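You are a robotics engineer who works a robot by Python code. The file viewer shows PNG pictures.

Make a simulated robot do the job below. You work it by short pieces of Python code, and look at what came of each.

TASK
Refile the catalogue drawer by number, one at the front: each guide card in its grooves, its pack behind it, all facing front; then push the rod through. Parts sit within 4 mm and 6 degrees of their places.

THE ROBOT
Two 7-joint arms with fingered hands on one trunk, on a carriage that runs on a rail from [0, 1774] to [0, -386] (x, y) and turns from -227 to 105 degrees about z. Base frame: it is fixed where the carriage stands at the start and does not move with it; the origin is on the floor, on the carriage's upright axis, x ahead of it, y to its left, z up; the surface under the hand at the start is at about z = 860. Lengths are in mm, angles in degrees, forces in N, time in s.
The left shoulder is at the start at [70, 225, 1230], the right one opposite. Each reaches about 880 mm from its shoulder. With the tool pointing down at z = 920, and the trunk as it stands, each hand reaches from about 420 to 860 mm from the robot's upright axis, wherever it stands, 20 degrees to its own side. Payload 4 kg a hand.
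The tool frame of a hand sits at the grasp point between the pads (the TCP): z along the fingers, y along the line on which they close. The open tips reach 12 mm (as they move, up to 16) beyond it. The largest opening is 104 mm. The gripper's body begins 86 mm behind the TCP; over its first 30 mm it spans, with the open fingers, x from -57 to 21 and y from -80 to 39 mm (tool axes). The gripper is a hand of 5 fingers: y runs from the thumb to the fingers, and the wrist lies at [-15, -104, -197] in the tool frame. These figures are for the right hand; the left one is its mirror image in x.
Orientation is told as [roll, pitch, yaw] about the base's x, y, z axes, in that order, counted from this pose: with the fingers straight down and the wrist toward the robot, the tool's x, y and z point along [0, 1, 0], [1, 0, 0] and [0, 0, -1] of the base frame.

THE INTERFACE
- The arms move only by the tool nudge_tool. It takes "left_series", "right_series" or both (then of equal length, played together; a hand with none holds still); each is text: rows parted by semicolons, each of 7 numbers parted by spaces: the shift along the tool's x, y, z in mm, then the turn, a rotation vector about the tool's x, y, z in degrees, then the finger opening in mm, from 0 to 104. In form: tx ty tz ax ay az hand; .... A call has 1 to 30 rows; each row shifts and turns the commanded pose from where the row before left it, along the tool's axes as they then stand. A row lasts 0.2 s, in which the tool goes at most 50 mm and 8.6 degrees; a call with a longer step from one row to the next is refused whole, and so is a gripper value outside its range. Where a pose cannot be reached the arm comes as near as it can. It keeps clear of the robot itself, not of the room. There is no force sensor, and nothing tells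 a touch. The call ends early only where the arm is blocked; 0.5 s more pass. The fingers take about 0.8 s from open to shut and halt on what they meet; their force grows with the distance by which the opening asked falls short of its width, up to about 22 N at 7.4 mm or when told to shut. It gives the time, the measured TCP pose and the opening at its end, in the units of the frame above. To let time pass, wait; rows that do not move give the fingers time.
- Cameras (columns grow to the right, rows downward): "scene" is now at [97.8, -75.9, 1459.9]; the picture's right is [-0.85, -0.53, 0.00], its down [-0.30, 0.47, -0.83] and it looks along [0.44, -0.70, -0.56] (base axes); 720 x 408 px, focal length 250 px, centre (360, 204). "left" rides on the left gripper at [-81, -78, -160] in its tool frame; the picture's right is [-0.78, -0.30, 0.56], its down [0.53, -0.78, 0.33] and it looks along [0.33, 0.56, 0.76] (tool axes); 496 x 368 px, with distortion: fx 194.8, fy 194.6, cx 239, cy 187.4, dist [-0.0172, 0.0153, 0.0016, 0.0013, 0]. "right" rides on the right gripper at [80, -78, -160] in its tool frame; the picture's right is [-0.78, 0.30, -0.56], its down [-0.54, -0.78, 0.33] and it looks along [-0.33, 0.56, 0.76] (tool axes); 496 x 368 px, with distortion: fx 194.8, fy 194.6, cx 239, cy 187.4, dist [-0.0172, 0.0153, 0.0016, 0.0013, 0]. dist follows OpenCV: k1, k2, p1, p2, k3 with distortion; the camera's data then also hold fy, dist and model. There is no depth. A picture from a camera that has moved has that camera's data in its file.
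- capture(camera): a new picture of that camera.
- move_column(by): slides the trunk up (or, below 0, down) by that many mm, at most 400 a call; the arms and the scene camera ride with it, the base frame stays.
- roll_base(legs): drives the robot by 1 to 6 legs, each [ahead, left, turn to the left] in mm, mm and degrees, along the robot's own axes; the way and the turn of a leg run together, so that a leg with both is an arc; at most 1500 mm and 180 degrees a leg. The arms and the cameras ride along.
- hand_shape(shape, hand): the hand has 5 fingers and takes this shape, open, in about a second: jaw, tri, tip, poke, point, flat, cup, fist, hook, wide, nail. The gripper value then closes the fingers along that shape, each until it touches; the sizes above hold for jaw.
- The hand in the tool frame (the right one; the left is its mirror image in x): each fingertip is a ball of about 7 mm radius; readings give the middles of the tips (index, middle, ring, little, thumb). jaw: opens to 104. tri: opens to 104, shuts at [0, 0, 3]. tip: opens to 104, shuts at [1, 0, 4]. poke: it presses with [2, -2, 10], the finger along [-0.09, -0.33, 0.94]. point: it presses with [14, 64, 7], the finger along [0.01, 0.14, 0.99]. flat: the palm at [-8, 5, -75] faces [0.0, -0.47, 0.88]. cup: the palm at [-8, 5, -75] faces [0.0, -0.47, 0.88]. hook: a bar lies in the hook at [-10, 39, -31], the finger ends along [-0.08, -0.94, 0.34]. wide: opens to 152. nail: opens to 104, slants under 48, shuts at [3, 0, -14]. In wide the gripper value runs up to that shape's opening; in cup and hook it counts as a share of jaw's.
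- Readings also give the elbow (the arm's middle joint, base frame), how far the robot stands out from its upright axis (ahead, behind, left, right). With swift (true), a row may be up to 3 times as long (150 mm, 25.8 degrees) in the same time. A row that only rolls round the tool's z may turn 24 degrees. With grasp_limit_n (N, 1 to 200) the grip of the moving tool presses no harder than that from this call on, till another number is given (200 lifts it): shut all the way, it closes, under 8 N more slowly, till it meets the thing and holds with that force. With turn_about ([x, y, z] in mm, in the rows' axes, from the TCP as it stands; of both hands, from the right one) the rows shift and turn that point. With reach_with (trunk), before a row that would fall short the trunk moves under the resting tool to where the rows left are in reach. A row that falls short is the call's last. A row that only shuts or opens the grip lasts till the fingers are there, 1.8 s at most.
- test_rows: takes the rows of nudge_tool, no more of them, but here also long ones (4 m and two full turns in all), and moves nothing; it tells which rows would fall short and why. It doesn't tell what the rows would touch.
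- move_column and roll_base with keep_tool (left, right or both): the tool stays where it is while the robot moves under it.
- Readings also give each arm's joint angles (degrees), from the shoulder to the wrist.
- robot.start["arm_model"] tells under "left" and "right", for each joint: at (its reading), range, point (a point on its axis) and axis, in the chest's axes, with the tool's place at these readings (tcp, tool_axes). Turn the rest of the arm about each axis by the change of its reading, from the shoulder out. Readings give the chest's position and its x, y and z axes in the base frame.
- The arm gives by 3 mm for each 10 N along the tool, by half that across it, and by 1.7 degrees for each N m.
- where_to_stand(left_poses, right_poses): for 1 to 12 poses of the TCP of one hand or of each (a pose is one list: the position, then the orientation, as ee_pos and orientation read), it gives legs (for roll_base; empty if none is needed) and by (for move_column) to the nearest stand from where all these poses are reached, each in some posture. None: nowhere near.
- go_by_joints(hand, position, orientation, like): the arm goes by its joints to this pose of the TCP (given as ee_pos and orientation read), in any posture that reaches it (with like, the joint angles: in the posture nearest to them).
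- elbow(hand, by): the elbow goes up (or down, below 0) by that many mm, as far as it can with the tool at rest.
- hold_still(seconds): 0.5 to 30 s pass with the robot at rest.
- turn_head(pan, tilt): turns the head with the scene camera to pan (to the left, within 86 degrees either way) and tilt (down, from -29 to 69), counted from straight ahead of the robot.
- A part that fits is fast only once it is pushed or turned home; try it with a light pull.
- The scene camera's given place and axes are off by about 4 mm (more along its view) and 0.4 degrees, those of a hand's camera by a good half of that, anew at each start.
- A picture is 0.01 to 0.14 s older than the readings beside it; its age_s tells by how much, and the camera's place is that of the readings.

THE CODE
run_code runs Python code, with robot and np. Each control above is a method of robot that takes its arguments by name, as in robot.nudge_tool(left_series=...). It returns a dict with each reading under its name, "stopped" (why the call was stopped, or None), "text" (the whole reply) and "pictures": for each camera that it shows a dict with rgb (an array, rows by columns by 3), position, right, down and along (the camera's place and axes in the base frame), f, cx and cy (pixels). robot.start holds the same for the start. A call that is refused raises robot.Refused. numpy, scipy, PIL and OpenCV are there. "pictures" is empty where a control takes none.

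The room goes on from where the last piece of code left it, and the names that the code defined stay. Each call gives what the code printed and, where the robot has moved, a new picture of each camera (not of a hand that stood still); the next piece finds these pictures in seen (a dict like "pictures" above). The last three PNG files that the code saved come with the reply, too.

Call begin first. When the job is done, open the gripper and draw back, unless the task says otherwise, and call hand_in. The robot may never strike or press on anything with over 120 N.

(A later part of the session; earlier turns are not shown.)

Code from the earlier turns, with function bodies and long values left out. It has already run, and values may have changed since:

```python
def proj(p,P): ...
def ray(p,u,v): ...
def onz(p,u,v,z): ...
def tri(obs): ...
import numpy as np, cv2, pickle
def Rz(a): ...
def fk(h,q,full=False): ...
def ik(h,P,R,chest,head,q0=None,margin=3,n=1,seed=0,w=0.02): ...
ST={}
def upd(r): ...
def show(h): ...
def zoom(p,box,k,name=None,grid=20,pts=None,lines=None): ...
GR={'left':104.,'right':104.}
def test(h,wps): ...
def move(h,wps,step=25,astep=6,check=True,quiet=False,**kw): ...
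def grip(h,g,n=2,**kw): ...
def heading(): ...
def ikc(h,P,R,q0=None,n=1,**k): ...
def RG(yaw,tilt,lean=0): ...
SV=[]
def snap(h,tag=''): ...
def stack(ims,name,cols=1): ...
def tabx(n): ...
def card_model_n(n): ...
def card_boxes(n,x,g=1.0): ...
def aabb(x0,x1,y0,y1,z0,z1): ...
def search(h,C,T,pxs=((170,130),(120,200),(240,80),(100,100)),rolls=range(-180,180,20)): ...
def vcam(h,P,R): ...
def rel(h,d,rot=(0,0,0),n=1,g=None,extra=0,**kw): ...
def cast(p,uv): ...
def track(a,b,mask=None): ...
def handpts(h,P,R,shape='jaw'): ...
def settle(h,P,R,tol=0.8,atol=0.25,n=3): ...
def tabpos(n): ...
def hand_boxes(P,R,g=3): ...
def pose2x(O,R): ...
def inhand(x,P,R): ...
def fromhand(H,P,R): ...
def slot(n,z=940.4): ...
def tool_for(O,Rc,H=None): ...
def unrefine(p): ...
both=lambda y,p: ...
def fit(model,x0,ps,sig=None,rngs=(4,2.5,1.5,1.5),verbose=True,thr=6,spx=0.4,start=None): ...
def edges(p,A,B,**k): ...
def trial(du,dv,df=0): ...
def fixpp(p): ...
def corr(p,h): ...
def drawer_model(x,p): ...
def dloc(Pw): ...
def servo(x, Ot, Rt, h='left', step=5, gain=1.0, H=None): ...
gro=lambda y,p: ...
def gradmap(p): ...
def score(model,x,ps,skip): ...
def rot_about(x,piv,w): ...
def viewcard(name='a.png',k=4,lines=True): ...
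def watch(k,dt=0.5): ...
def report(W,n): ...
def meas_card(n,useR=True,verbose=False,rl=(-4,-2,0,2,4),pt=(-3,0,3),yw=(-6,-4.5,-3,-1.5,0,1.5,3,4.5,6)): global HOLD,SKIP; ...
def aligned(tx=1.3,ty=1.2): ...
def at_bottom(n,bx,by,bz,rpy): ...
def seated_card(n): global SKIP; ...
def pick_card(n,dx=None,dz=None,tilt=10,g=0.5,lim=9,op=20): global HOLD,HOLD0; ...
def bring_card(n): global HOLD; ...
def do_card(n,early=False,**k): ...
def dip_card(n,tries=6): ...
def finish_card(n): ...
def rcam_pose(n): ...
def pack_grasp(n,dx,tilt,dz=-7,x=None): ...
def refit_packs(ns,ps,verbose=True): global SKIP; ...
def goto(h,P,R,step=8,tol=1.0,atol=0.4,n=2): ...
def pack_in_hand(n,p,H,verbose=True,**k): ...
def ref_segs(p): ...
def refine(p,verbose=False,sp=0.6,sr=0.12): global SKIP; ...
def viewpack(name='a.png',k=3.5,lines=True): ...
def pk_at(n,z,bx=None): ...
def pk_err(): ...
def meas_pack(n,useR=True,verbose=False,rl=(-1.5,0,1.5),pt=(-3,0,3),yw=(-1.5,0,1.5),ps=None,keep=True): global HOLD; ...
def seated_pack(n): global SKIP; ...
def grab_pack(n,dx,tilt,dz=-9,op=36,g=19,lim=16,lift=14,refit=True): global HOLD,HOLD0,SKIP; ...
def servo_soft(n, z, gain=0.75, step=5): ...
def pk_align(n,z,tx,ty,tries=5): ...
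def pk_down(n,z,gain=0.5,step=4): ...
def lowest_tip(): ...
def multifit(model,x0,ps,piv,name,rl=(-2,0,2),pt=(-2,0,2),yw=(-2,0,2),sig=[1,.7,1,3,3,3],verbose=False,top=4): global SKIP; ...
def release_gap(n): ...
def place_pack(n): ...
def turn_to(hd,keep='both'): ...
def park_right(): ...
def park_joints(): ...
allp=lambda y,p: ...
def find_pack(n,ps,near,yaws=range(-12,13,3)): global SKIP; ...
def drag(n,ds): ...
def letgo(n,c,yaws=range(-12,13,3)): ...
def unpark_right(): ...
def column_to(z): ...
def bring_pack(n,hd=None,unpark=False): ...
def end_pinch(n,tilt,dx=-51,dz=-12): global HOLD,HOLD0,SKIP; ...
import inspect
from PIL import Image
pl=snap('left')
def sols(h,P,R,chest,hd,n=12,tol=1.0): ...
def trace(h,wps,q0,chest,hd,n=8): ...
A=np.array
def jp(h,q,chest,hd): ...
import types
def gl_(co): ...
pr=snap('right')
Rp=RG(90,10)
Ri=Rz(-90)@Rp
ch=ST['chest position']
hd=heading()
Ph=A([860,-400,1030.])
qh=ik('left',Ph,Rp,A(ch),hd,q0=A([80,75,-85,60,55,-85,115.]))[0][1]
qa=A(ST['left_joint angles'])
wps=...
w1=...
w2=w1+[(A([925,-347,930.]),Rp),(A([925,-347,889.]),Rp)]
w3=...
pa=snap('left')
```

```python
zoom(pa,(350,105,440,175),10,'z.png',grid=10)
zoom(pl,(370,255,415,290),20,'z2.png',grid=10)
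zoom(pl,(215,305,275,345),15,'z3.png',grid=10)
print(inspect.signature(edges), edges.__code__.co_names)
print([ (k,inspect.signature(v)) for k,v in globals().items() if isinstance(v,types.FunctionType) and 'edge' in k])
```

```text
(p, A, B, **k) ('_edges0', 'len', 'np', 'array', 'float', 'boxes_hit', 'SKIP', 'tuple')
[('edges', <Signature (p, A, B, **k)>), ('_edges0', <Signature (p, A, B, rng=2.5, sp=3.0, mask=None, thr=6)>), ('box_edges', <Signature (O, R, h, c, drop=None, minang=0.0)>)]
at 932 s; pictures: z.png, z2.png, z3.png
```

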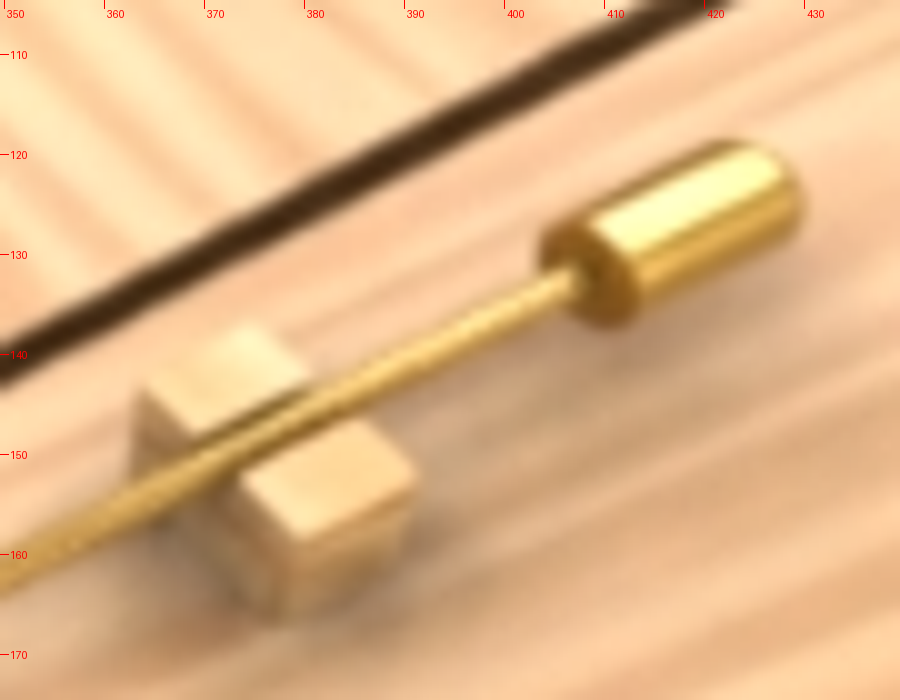

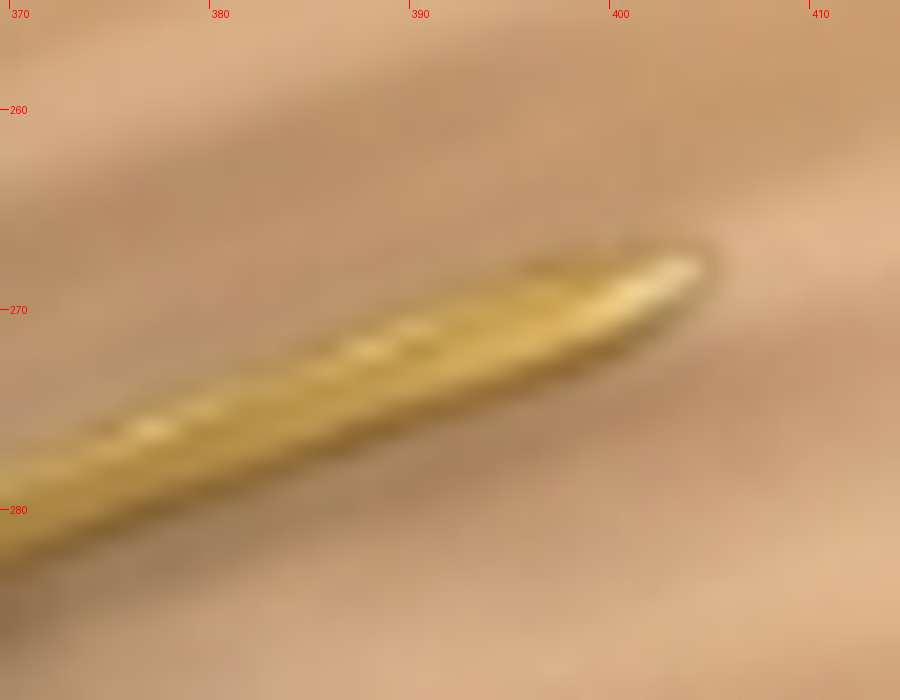

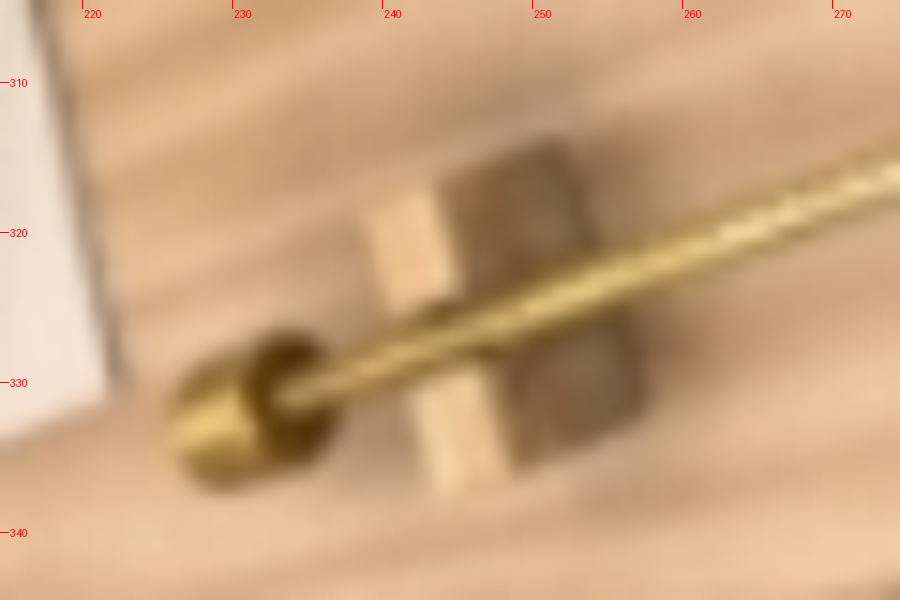

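```python
print(tri([(pa,408.3,131.8),(pl,233.8,331.2)])); print(tri([(pa,424.7,124.2),(pl,229.3,333.3)]))
from scipy.ndimage import map_coordinates
from scipy.optimize import least_squares
def yellow(p):
    im=p['rgb'].astype(float); return (im[...,1]-im[...,2])/(im.sum(2)+30)*300
def rodpts(p,Pa,Pb,n=30,rng=7,chan=None,minc=10):
    Y=yellow(p) if chan is None else chan; out=[]
    d=(Pb-Pa)/np.linalg.norm(Pb-Pa)
    for t in np.linspace(0,1,n):
        X=Pa*(1-t)+Pb*t; uv=proj(p,np.array([X,X+d])); tt=uv[1]-uv[0]; tt/=np.linalg.norm(tt); nn=A([-tt[1],tt[0]])
        if not(8<uv[0,0]<488 and 8<uv[0,1]<360): continue
        s=np.arange(-rng,rng+.01,.25)
        v=np.mean([map_coordinates(Y,[uv[0,1]+s*nn[1]+k*tt[1],uv[0,0]+s*nn[0]+k*tt[0]],order=1) for k in (-1,0,1)],0)
        bg=np.interp(s,[s[0],s[-1]],[v[:4].mean(),v[-4:].mean()]); w=v-bg
        if w.max()<minc: continue
        i=w.argmax(); a=i; b=i
        while a>0 and w[a]>0.35*w.max(): a-=1
        while b<len(s)-1 and w[b]>0.35*w.max(): b+=1
        ww=np.clip(np.minimum(w[a:b+1],0.7*w.max())-0.35*w.max(),0,None); c=(ww*s[a:b+1]).sum()/ww.sum()
        out.append(np.r_[uv[0]+c*nn,(b-a)*.25,t])
    return np.array(out)
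def rayd(p,u,v):
    r_=ray(p,u,v); return r_
print(rayd(pa,100,100))
Ra_,Rb_=A([750,-347,885.]),A([1070,-347,885.])
o1=rodpts(pa,A([830,-347,885.]),A([1030,-347,885.])); o2=rodpts(pl,A([755,-347,885.]),A([1030,-347,885.]))
print(len(o1),len(o2)); print(np.round(o1[::4],1)); print(np.round(o2[::4],1))
```

```text
(array([1083.3 , -350.19,  878.93]), [0.77, 0.57])
(array([1103.61, -349.81,  877.32]), [0.41, 0.29])
[-0.46  0.86 -0.24]
30 23
[[236.6 218.2   9.2   0. ]
 [251.8 208.8  11.2   0.1]
 [269.8 203.3   4.8   0.3]
 [286.7 194.1   4.8   0.4]
 [304.5 185.    4.8   0.6]
 [323.  175.5   4.5   0.7]
 [342.2 165.7   4.5   0.8]
 [362.3 155.6   4.8   1. ]]
[[377.6 278.4   4.2   0.1]
 [347.6 289.8   4.8   0.2]
 [322.4 298.3   5.    0.3]
 [301.3 305.7   5.    0.5]
 [264.6 319.7   5.5   0.8]
 [251.6 324.7   6.2   0.9]]
at 932 s; pictures: none, as the robot has not moved
```

```python
for tl in (14,16,18,20):
    print(tl,test('left',[(A([950,-352,935.]),RG(90,tl)),(A([962,-350,882.]),RG(90,tl))])[:110].replace('\n',' | '), np.round(ikc('left',A([962,-350,882.]),RG(90,tl))[0][1]) if 1 else '')
```

```text
14 left hand would fall short: row 2 (row 2: the arm is stretched; short by 32.0 mm and 0.0 degrees; no clear pos [ 69.  69. -51.   7.  31. -80. 109.]
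16 left hand would fall short: row 2 (row 2: the arm is stretched; short by 11.0 mm and 0.0 degrees; the last pos [ 68.  69. -53.   7.  33. -79. 111.]
18 every row is in reach | left fingertips at the last pose, as now bent (base frame): [[972.0, -326.0, 880.0], [95 [ 61.  72. -49.  15.  34. -81. 115.]
20 every row is in reach | left fingertips at the last pose, as now bent (base frame): [[972.0, -326.0, 881.0], [95 [ 51.  75. -44.  24.  37. -82. 120.]
at 932 s; pictures: scene
```

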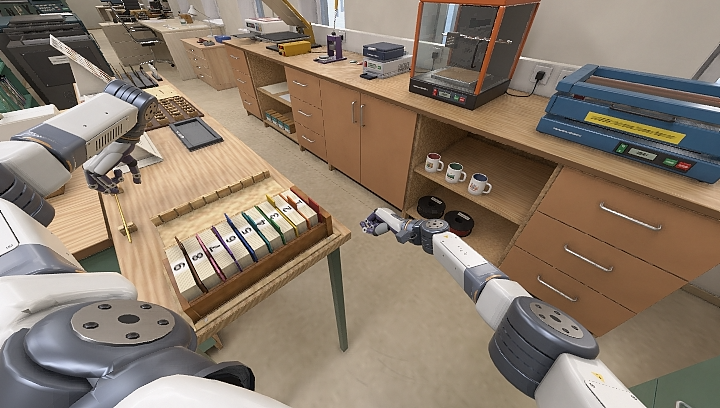

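```python
Rp=RG(90,15)
move('left',[(A([915,-352,945.]),Rp),(A([925,-350,915.]),Rp)],step=15)
pb=snap('left')
Image.fromarray(pb['rgb']).resize((992,736),Image.LANCZOS).save('l.png')
def fitline(obs,P0_,P1_,ax=0,prior=5):
    # line through two points whose coordinate ax is fixed
    idx=[i for i in range(3) if i!=ax]
    def mk(x):
        a=P0_.copy(); b=P1_.copy(); a[idx]+=x[:2]; b[idx]+=x[2:]; return a,b
    def res(x):
        a,b=mk(x); d=(b-a)/np.linalg.norm(b-a); out=[]
        for p,o in obs:
            n_=np.cross(d,a-p['position']); n_/=np.linalg.norm(n_)
            D=np.array([ray(p,u,v) for u,v in o[:,:2]]); D/=np.linalg.norm(D,axis=1)[:,None]
            out.append(D@n_*195/0.3)
        return np.r_[np.concatenate(out),x/prior]
    s=least_squares(res,np.zeros(4),loss='soft_l1'); a,b=mk(s.x)
    r_=res(s.x)[:-4]*0.3; k=0; rep=[]
    for p,o in obs: rep.append((len(o),round(float(np.median(r_[k:k+len(o)])),2),round(float(np.median(np.abs(r_[k:k+len(o)]))),2))); k+=len(o)
    return a,b,rep
def P3(x): return A([x,-350,879.])
obs=[(pa,rodpts(pa,P3(870),P3(1030))),(pl,rodpts(pl,P3(755),P3(1030),n=50)),(pb,rodpts(pb,P3(935),P3(1030)))]
a_,b_,rep=fitline(obs,P3(740),P3(1083)); print(np.round(a_,1),np.round(b_,1),rep)
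a2,b2,rep=fitline([obs[0],obs[2]],a_,b_,prior=1); print(np.round(a2,1),np.round(b2,1),rep)
zoom(pb,(220,100,480,260),4,'z.png',pts=[a_*(1-t)+b_*t for t in np.linspace(0,1,12)])
```

```text
left pos [923.8, -349.8, 916.3] ori [-15.3, -0.1, 90.4] open 30.3 q [36.8, 86.0, -38.9, 43.1, 50.3, -93.2, 124.2] elb [569.3, -319.5, 1121.6] chest [-0.1, -383.9, 1143.9] t 934.6 stop None
[ 740.  -351.4  879.9] [1083.  -350.7  885.5] [(30, -0.35, 0.35), (45, -0.05, 0.1), (30, 0.33, 0.33)]
[ 740.  -349.8  879.4] [1083.  -347.4  875.6] [(30, -0.07, 0.12), (30, 0.08, 0.09)]
at 935 s; pictures: scene, left, l.png, z.png
```

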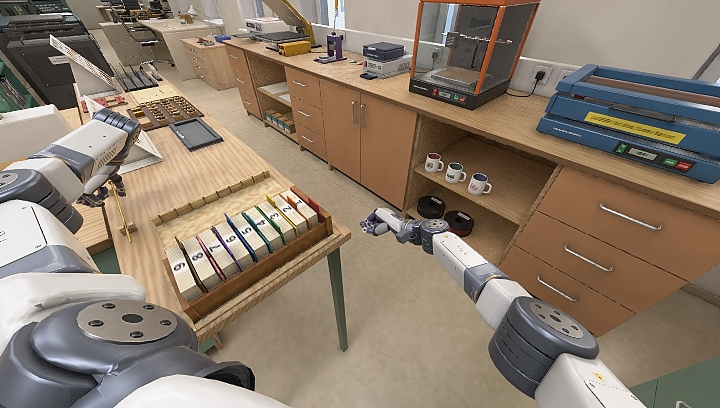

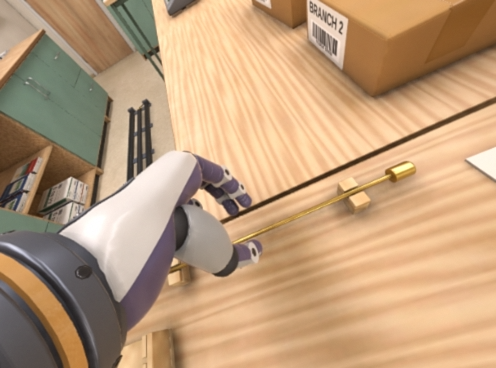

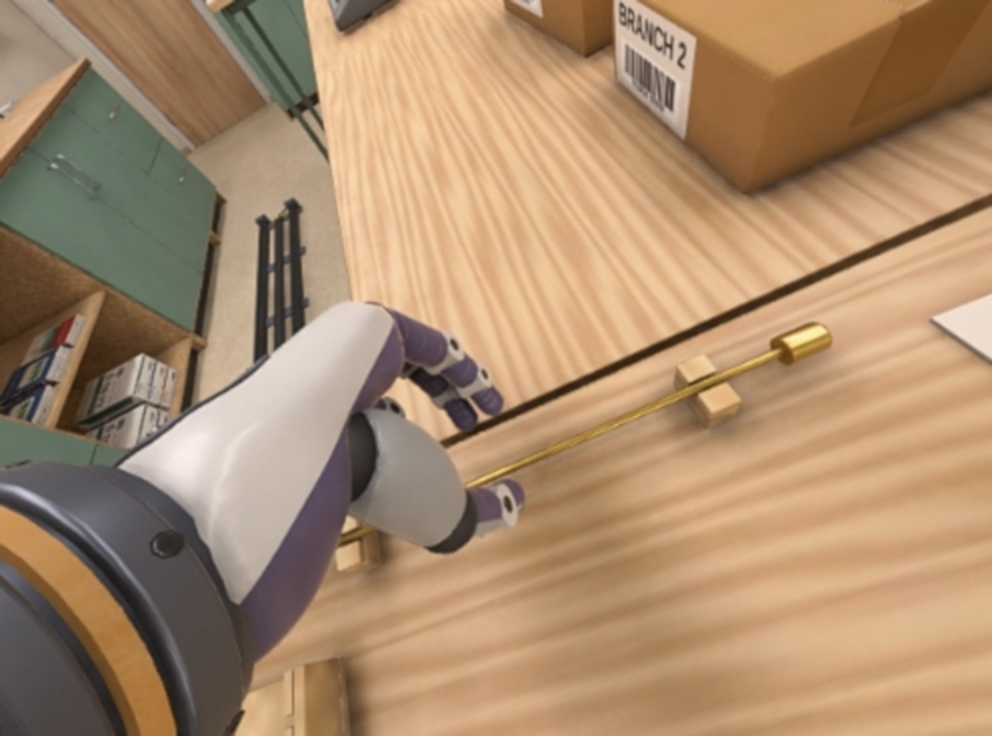

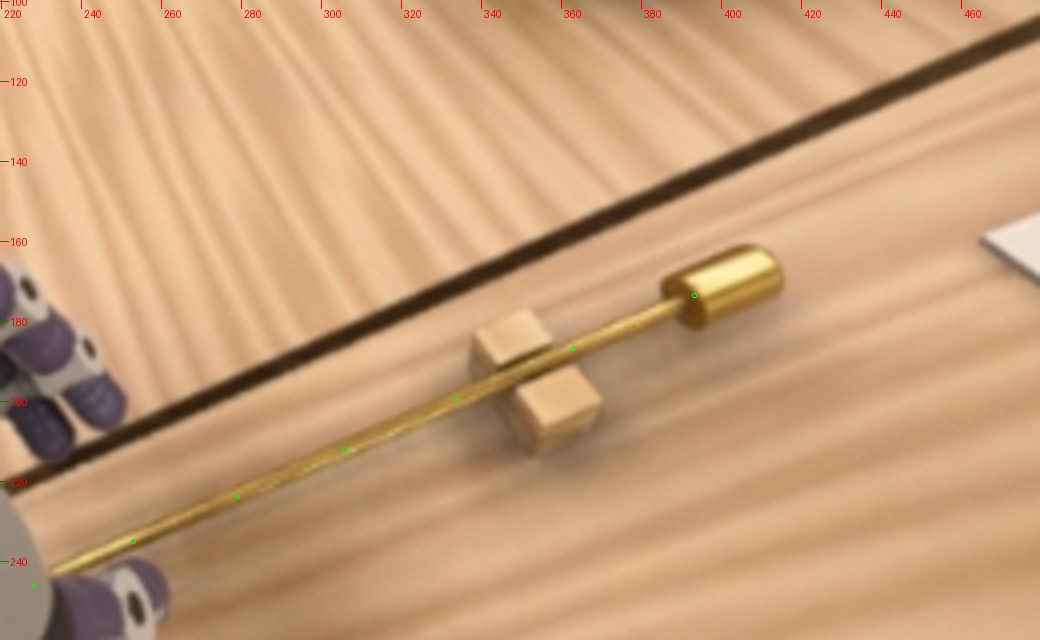

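```python
zoom(pb,(328,168,380,220),17,'z.png',grid=5)
zoom(pb,(378,153,424,189),20,'z2.png',grid=5)
zoom(pr,(150,55,190,85),22,'z3.png',grid=5,pts=[A([1093,-350,z_]) for z_ in (870,880,890)])
print([ (i,np.round(p['tcp']).tolist()) for i,p in enumerate(SV) if isinstance(p,dict) and 'tcp' in p and p['tcp'][0]>830][:40])
```

```text
[(288, [904.0, -430.0, 964.0]), (289, [903.0, -429.0, 930.0]), (290, [902.0, -429.0, 930.0]), (291, [904.0, -429.0, 941.0]), (292, [904.0, -429.0, 941.0]), (293, [904.0, -429.0, 941.0]), (294, [904.0, -429.0, 941.0]), (331, [847.0, -647.0, 965.0]), (332, [847.0, -645.0, 928.0]), (333, [848.0, -648.0, 944.0]), (334, [848.0, -648.0, 944.0]), (335, [848.0, -648.0, 944.0]), (336, [848.0, -648.0, 944.0]), (337, [846.0, -646.0, 955.0]), (338, [846.0, -646.0, 955.0]), (339, [846.0, -646.0, 955.0]), (340, [846.0, -646.0, 955.0]), (341, [840.0, -647.0, 931.0]), (342, [840.0, -646.0, 966.0]), (343, [875.0, -653.0, 974.0]), (344, [877.0, -651.0, 968.0]), (345, [876.0, -651.0, 927.0]), (346, [877.0, -651.0, 942.0]), (371, [896.0, -553.0, 967.0]), (372, [894.0, -553.0, 930.0]), (373, [894.0, -553.0, 944.0]), (394, [893.0, -490.0, 967.0]), (395, [891.0, -492.0, 930.0]), (396, [891.0, -491.0, 944.0]), (415, [885.0, -724.0, 968.0]), (416, [883.0, -724.0, 929.0]), (417, [886.0, -722.0, 943.0]), (436, [898.0, -728.0, 995.0]), (437, [958.0, -726.0, 943.0]), (438, [988.0, -728.0, 926.0]), (439, [989.0, -726.0, 927.0]), (440, [960.0, -726.0, 926.0]), (441, [896.0, -722.0, 927.0]), (442, [836.0, -718.0, 925.0]), (445, [890.0, -722.0, 968.0])]
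at 935 s; pictures: z.png, z2.png, z3.png
```

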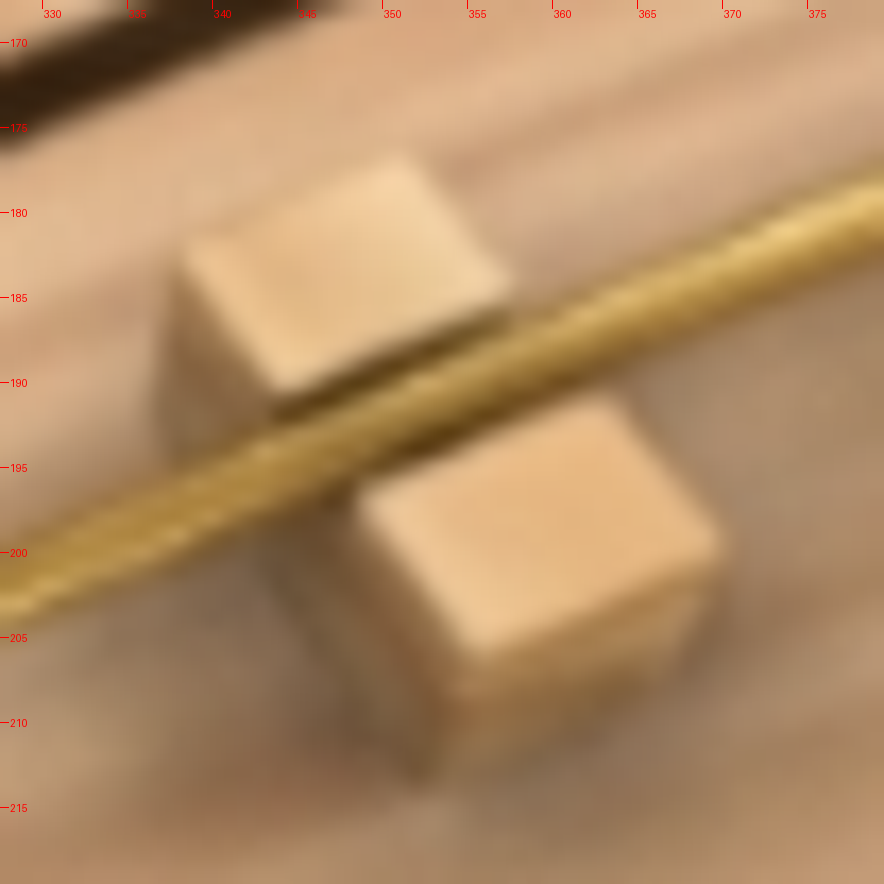

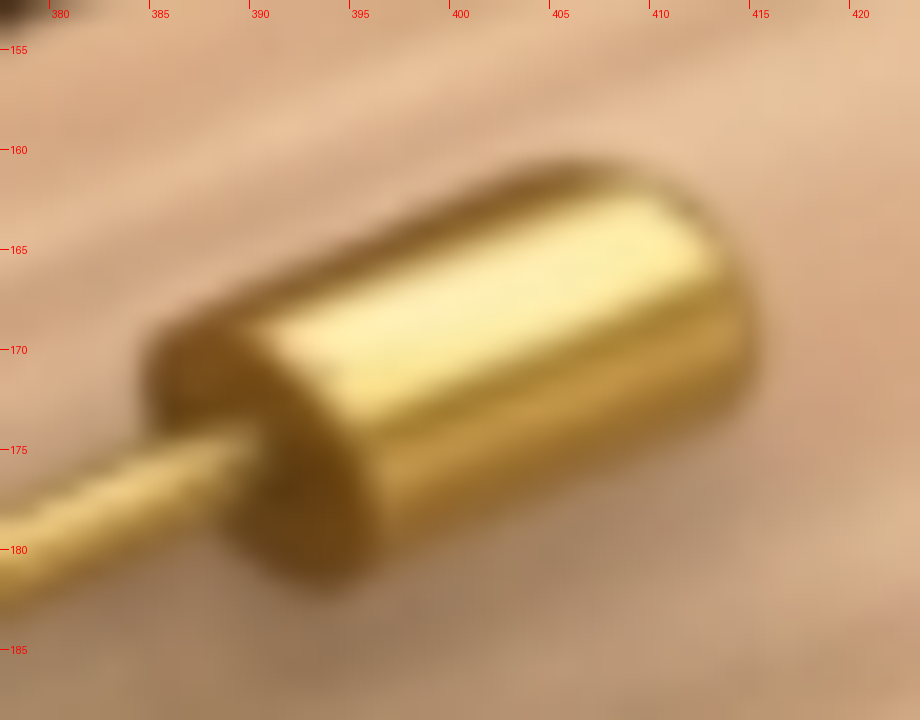

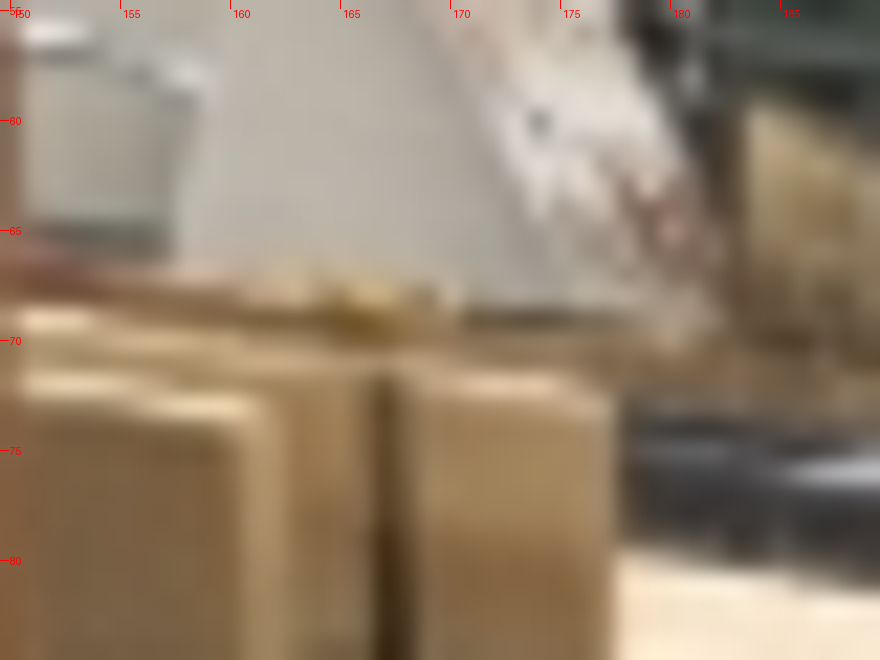

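```python
for top,foot in (((355.3,206.2),(352.6,213.9)),((338,182.3),(336.8,191.5)),((370.3,199.3),(367,206.5))):
    F=onz(pb,*foot,859.5); zs=np.arange(860,900,.25); e=[np.linalg.norm(proj(pb,A([F[0],F[1],z_]))[0]-top) for z_ in zs]; print(np.round(F,1),zs[np.argmin(e)],round(min(e),2))
print(tri([(pa,408.3,131.8),(pb,390.6,175.4)]), tri([(pa,408.3,131.8),(pb,390.6,175.4),(pl,233.8,331.2)]))
obs2=list(obs); ims=[]
for i in (288,291,371,394,396,331,437):
    o=rodpts(SV[i],P3(755),P3(1030),n=50,minc=14)
    uv=proj(SV[i],A([P3(750),P3(1083)]))
    print(i,np.round(SV[i]['position']),len(o),np.round(uv).tolist())
    if len(o)>15: obs2.append((SV[i],o))
a_,b_,rep=fitline(obs2,P3(740),P3(1083)); print(np.round(a_,1),np.round(b_,1),rep)
```

```text
[1035.7 -365.3  859.5] 881.25 0.59
[1035.9 -334.3  859.5] 882.0 0.53
[1052.8 -363.9  859.5] 878.0 0.64
(array([1083.44, -349.38,  879.41]), [0.29, 0.33]) (array([1083.2 , -349.9 ,  879.13]), [0.61, 0.68, 0.76])
288 [ 792. -334. 1091.] 43 [[537.0, 174.0], [244.0, 350.0]]
291 [ 791. -335. 1068.] 47 [[538.0, 168.0], [228.0, 356.0]]
371 [ 768. -492. 1100.] 0 [[3146.0, 2303.0], [235.0, 430.0]]
394 [ 775. -420. 1104.] 0 [[703.0, 401.0], [223.0, 381.0]]
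396 [ 776. -419. 1080.] 0 [[825.0, 458.0], [212.0, 395.0]]
331 [ 750. -559. 1107.] 0 [[288563.0, 250905.0], [283.0, 1019.0]]
code125:10: RuntimeWarning: invalid value encountered in divide
  X=Pa*(1-t)+Pb*t; uv=proj(p,np.array([X,X+d])); tt=uv[1]-uv[0]; tt/=np.linalg.norm(tt); nn=A([-tt[1],tt[0]])
437 [ 787. -647.  983.] 0 [[-10000.0, -10000.0], [3108.0, 6957.0]]
[ 740.  -351.1  878.5] [1083.  -349.5  882.4] [(30, -0.18, 0.23), (45, -0.5, 0.5), (30, 0.26, 0.26), (43, -0.18, 0.31), (47, 0.37, 0.39)]
at 935 s; pictures: none, as the robot has not moved
```

```python
print(onz(pl,404.9,267.7,880))
Pg=A([928,-350.2,881.7])
move('left',[(Pg+A([0,0,10.]),Rp,22)],step=8)
goto('left',Pg,Rp,step=4,tol=0.8,atol=0.3)
show('left')
grip('left',9,n=3); pc=snap('left'); print(ST['left_fingertips'])
zoom(pc,(200,170,300,260),9,'z.png')
```

```text
[ 744.92 -351.44  880.  ]
left pos [927.6, -348.5, 890.3] ori [-15.1, 0.2, 89.9] open 19.5 q [35.9, 83.5, -39.2, 39.9, 49.9, -90.2, 124.1] elb [566.3, -327.3, 1109.5] chest [0.1, -384.0, 1143.9] t 935.9 stop None
left pos [927.5, -351.5, 880.9] ori [-14.7, -0.3, 89.9] open 20.7 q [35.6, 82.5, -39.3, 39.3, 49.5, -89.9, 124.3] elb [567.0, -331.2, 1106.1] chest [0.1, -384.0, 1143.9] t 938.1 stop None
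[[-9.0, 11.9, 4.0], [9.3, 12.6, 3.9], [24.3, -6.3, -55.1], [34.8, -7.4, -62.4], [-0.3, -13.3, 3.3]]
at 939 s; pictures: scene, left, z.png
```

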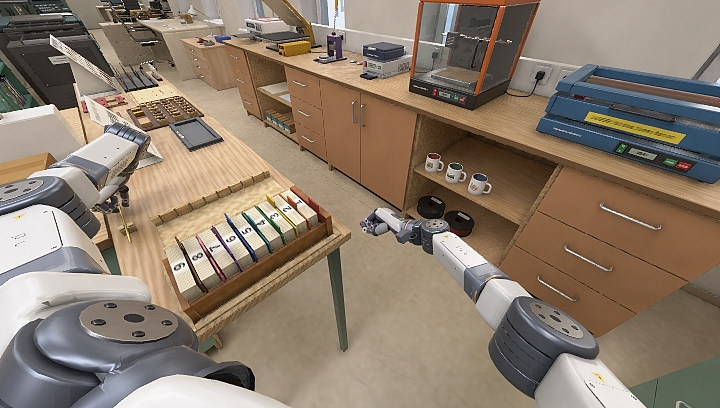

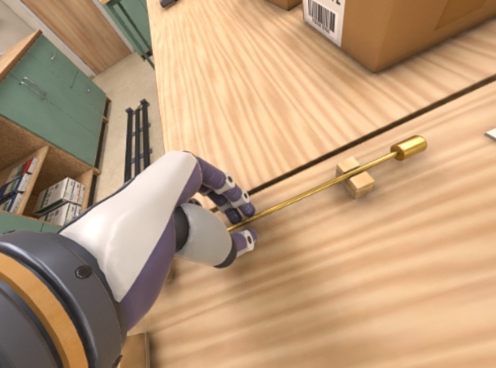

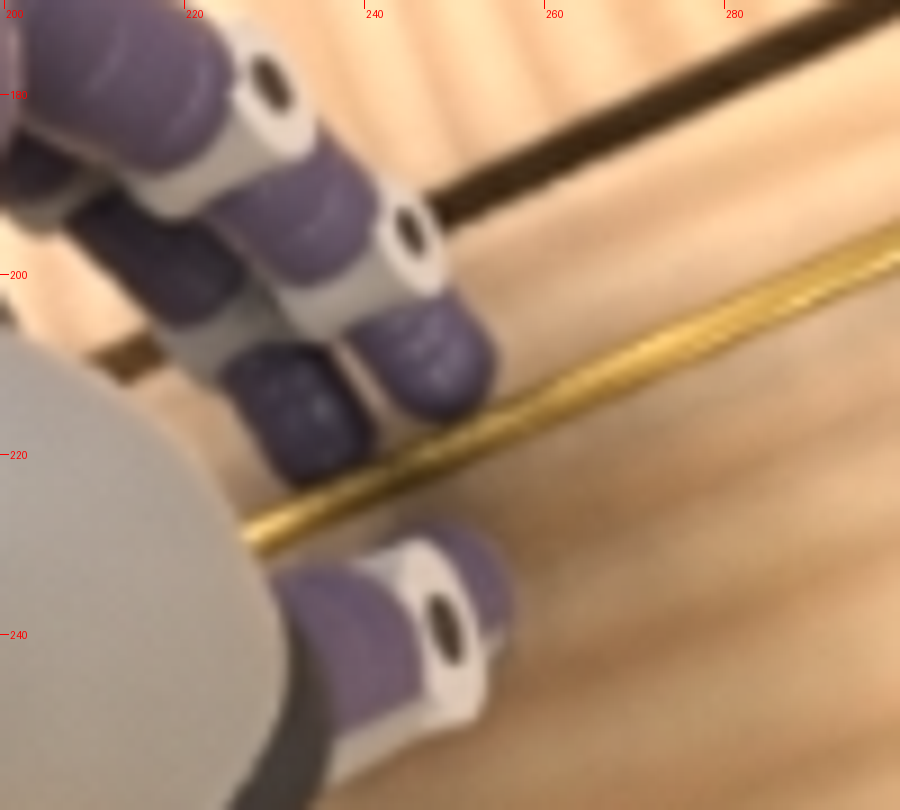

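```python
rel('left',[0,1.2,0],n=1)
grip('left',2,n=4,grasp_limit_n=9); show('left'); print(ST['left_fingertips'])
pd1=snap('left')
rel('left',[-22,0,0.5],n=5); show('left'); print(ST['left_fingertips'])
pd2=snap('left')
i1=zoom(pd1,(210,110,450,270),4); i2=zoom(pd2,(210,110,450,270),4); stack([i1,i2],'z.png')
```

```text
left pos [926.9, -349.8, 880.4] ori [-15.2, 0.1, 89.9] open 0.1 q [34.3, 83.2, -39.3, 40.0, 50.9, -89.2, 125.1] elb [567.6, -327.7, 1110.0] chest [0.1, -384.0, 1143.9] t 941.8 stop None
[[-9.2, 5.3, 3.9], [8.9, 3.9, 2.4], [24.8, -5.7, -61.5], [37.0, -7.4, -67.6], [0.2, -6.5, 2.2]]
left pos [905.8, -351.1, 880.4] ori [-15.3, 0.0, 89.8] open 0.1 q [25.2, 90.2, -43.0, 51.0, 63.2, -87.7, 133.1] elb [565.3, -303.7, 1140.4] chest [0.2, -384.0, 1143.9] t 943.4 stop None
[[-9.2, 5.3, 3.9], [8.9, 3.9, 2.4], [25.3, -5.2, -62.5], [36.8, -6.4, -68.3], [0.2, -6.5, 2.2]]
at 943 s; pictures: scene, left, z.png
```

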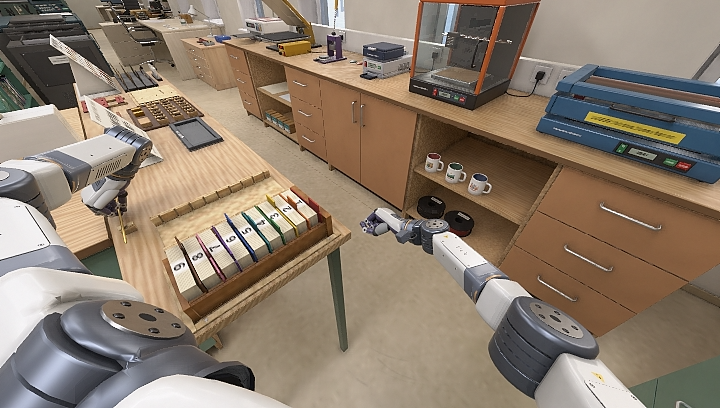

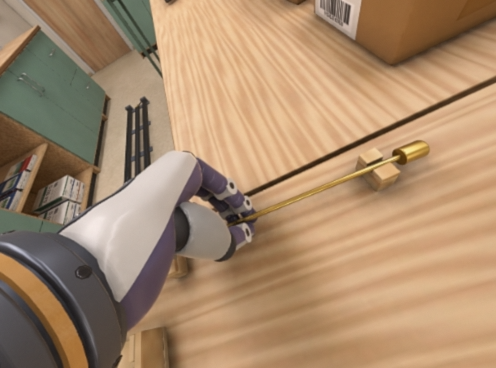

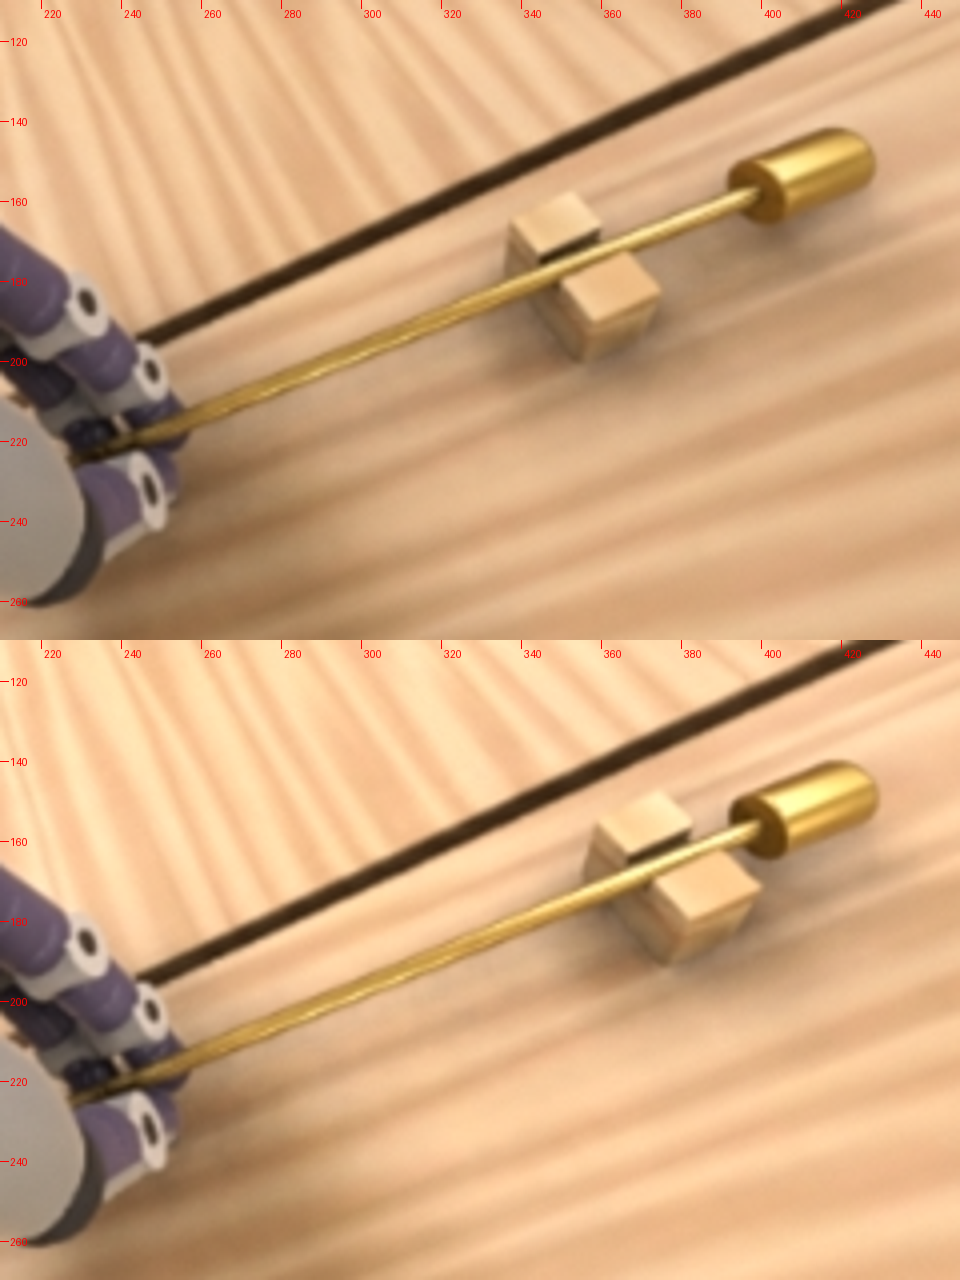

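```python
def rod_at_y(p,o,y):
    out=[]
    for u,v in o[:,:2]:
        d=ray(p,u,v); c=p['position']; out.append(c+d*(y-c[1])/d[1])
    return np.array(out)
for p,x0,x1 in ((pc,945,1025),(pd1,945,1025),(pd2,925,1025)):
    o=rodpts(p,A([x0,-350.3,882.]),A([x1,-350.3,881.]),n=25)
    X=rod_at_y(p,o,-350.3); k=np.polyfit(X[:,0]-p['tcp'][0],X[:,2],1); print(len(o),np.round(np.degrees(k[0]),2),np.round(k[1],1),np.round(p['tcp'],1))
ps=robot.capture(camera='scene')['pictures']['scene']
i1=zoom(ps,(90,170,170,260),8); i2=zoom(pd2,(155,235,215,295),12); stack([i1,i2],'z.png',cols=2)
```

```text
25 -0.43 881.9 [ 927.5 -351.2  881.2]
25 -6.14 890.5 [ 926.9 -349.8  880.4]
25 -5.94 890.5 [ 905.8 -351.1  880.4]
at 943 s; pictures: z.png
```

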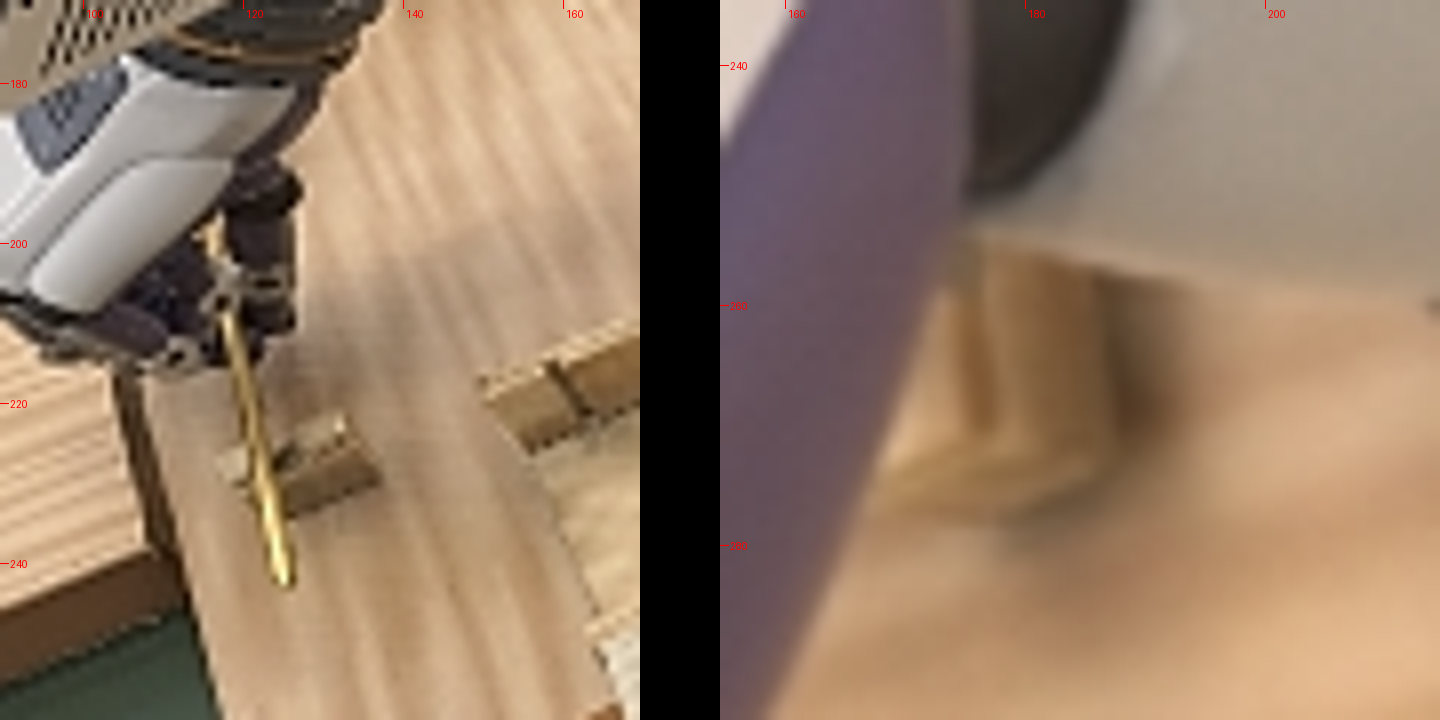

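```python
print(ps.keys())
uv=proj(ps,A([[810,-351,881.5],[810,-366,881.5],[810,-336,881.5],[802,-366,859.5],[794,-400,895]])); print(np.round(uv,1))
# near block from the earlier left view
zoom(pl,(325,268,368,312),16,'z2.png',grid=5)
zoom(ps,(112,212,142,248),22,'z.png',grid=5)
```

```text
dict_keys(['position', 'right', 'down', 'along', 'f', 'cx', 'cy', 'age_s', 'rgb'])
[[128.4 227.7]
 [135.2 224.8]
 [121.3 230.7]
 [140.8 232.1]
 [148.7 218.1]]
at 943 s; pictures: z2.png, z.png
```

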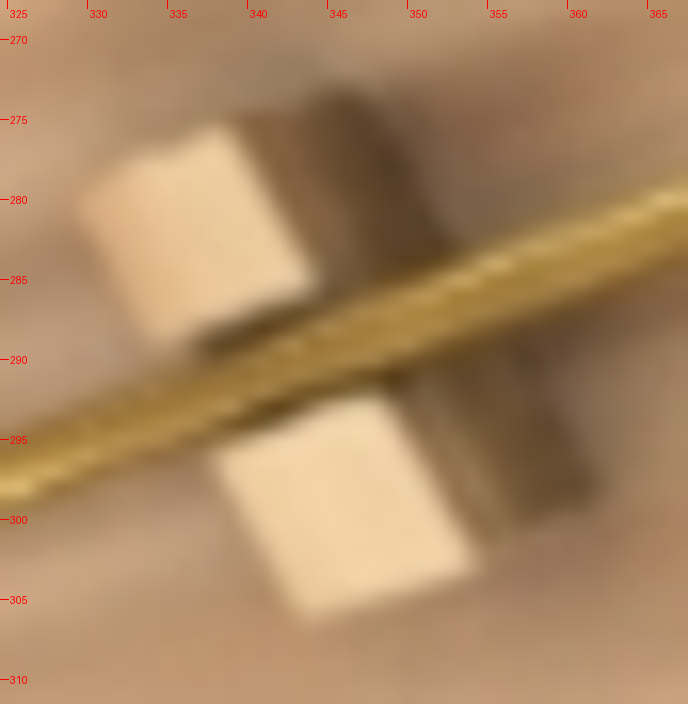

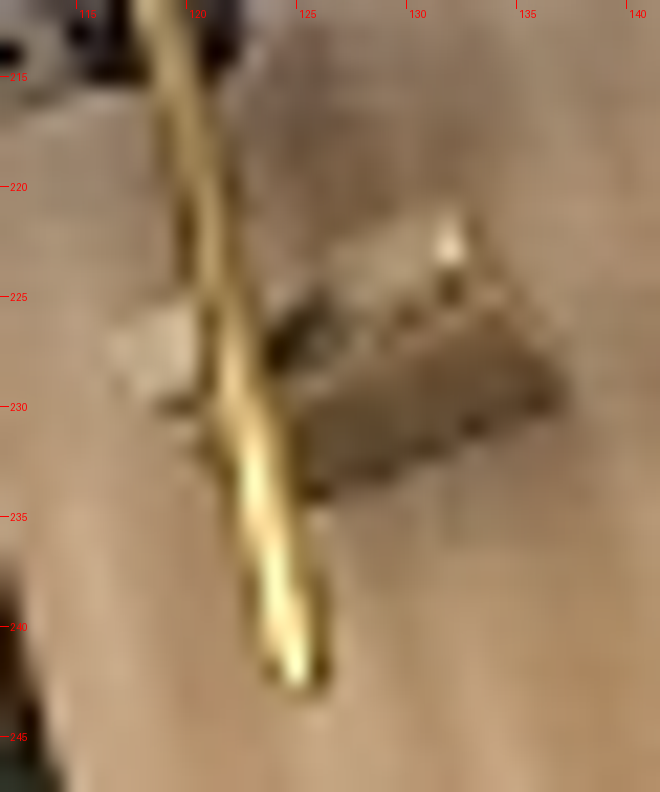

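```python
print(np.round([onz(pl,u,v,881.5) for u,v in ((344.6,285.3),(335,289.6),(348.3,292),(337.5,296))],1))
Nc=np.mean([onz(pl,u,v,881.5) for u,v in ((344.6,285.3),(335,289.6),(348.3,292),(337.5,296))],0)
off=proj(ps,Nc)[0]-A([125.0,226.2]); print(Nc,off)
os_=A([[118.6,212],[120.8,220],[122.3,228],[123.3,234],[124.7,241]])+off
o=rodpts(pd2,A([925,-350.3,888.]),A([1025,-350.3,878.]),n=25)
a_,b_,rep=fitline([(pd2,o),(ps,np.repeat(os_,3,0))],A([810,-350,895.]),A([1044,-351.3,879.5]),prior=3); print(np.round(a_,1),np.round(b_,1),rep, np.round(a_+(b_-a_)*(906-810)/234,1))
```

```text
[[ 813.4 -355.7  881.5]
 [ 828.3 -355.1  881.5]
 [ 813.6 -348.   881.5]
 [ 829.5 -347.9  881.5]]
[ 821.19 -351.67  881.5 ] [ 2.92 -0.92]
[ 810.  -350.2  898.5] [1044.  -351.6  879.8] [(25, 0.02, 0.07), (15, -0.18, 0.18)] [ 906.  -350.8  890.8]
at 943 s; pictures: none, as the robot has not moved
```

```python
rel('left',[0,-0.6,-5.5],n=3); show('left')
r=robot.nudge_tool(left_series="0 0 0 0 0 0 5;0 0 0 0 0 0 5;0 0 0 0 0 0 5;0 0 0 0 0 0 8.2;0 0 0 0 0 0 8.2;0 0 0 0 0 0 11.5;0 0 0 0 0 0 15;0 0 0 0 0 0 18"); upd(r); GR['left']=18
show('left')
pe=snap('left')
o=rodpts(pe,A([925,-350.3,881.]),A([1025,-350.3,880.]),n=25); X=rod_at_y(pe,o,-350.6); k=np.polyfit(X[:,0]-pe['tcp'][0],X[:,2],1); print(np.round(np.degrees(k[0]),2),np.round(k[1],1))
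ps=robot.capture(camera='scene')['pictures']['scene']
i1=zoom(ps,(90,170,170,260),8); i2=zoom(pe,(210,110,450,270),4); stack([i1,i2],'z.png',cols=2)
```

```text
left pos [906.2, -350.6, 874.8] ori [-15.2, 0.1, 89.9] open 0.1 q [25.0, 89.7, -43.2, 50.8, 63.2, -87.3, 133.4] elb [564.5, -303.1, 1135.3] chest [0.1, -384.0, 1143.9] t 944.3 stop None
left pos [906.2, -350.5, 875.3] ori [-15.2, 0.1, 89.9] open 17.4 q [25.0, 89.8, -43.2, 50.8, 63.2, -87.3, 133.4] elb [564.5, -303.1, 1135.3] chest [0.0, -384.0, 1143.9] t 946.7 stop None
-1.42 883.2
at 947 s; pictures: scene, left, z.png
```

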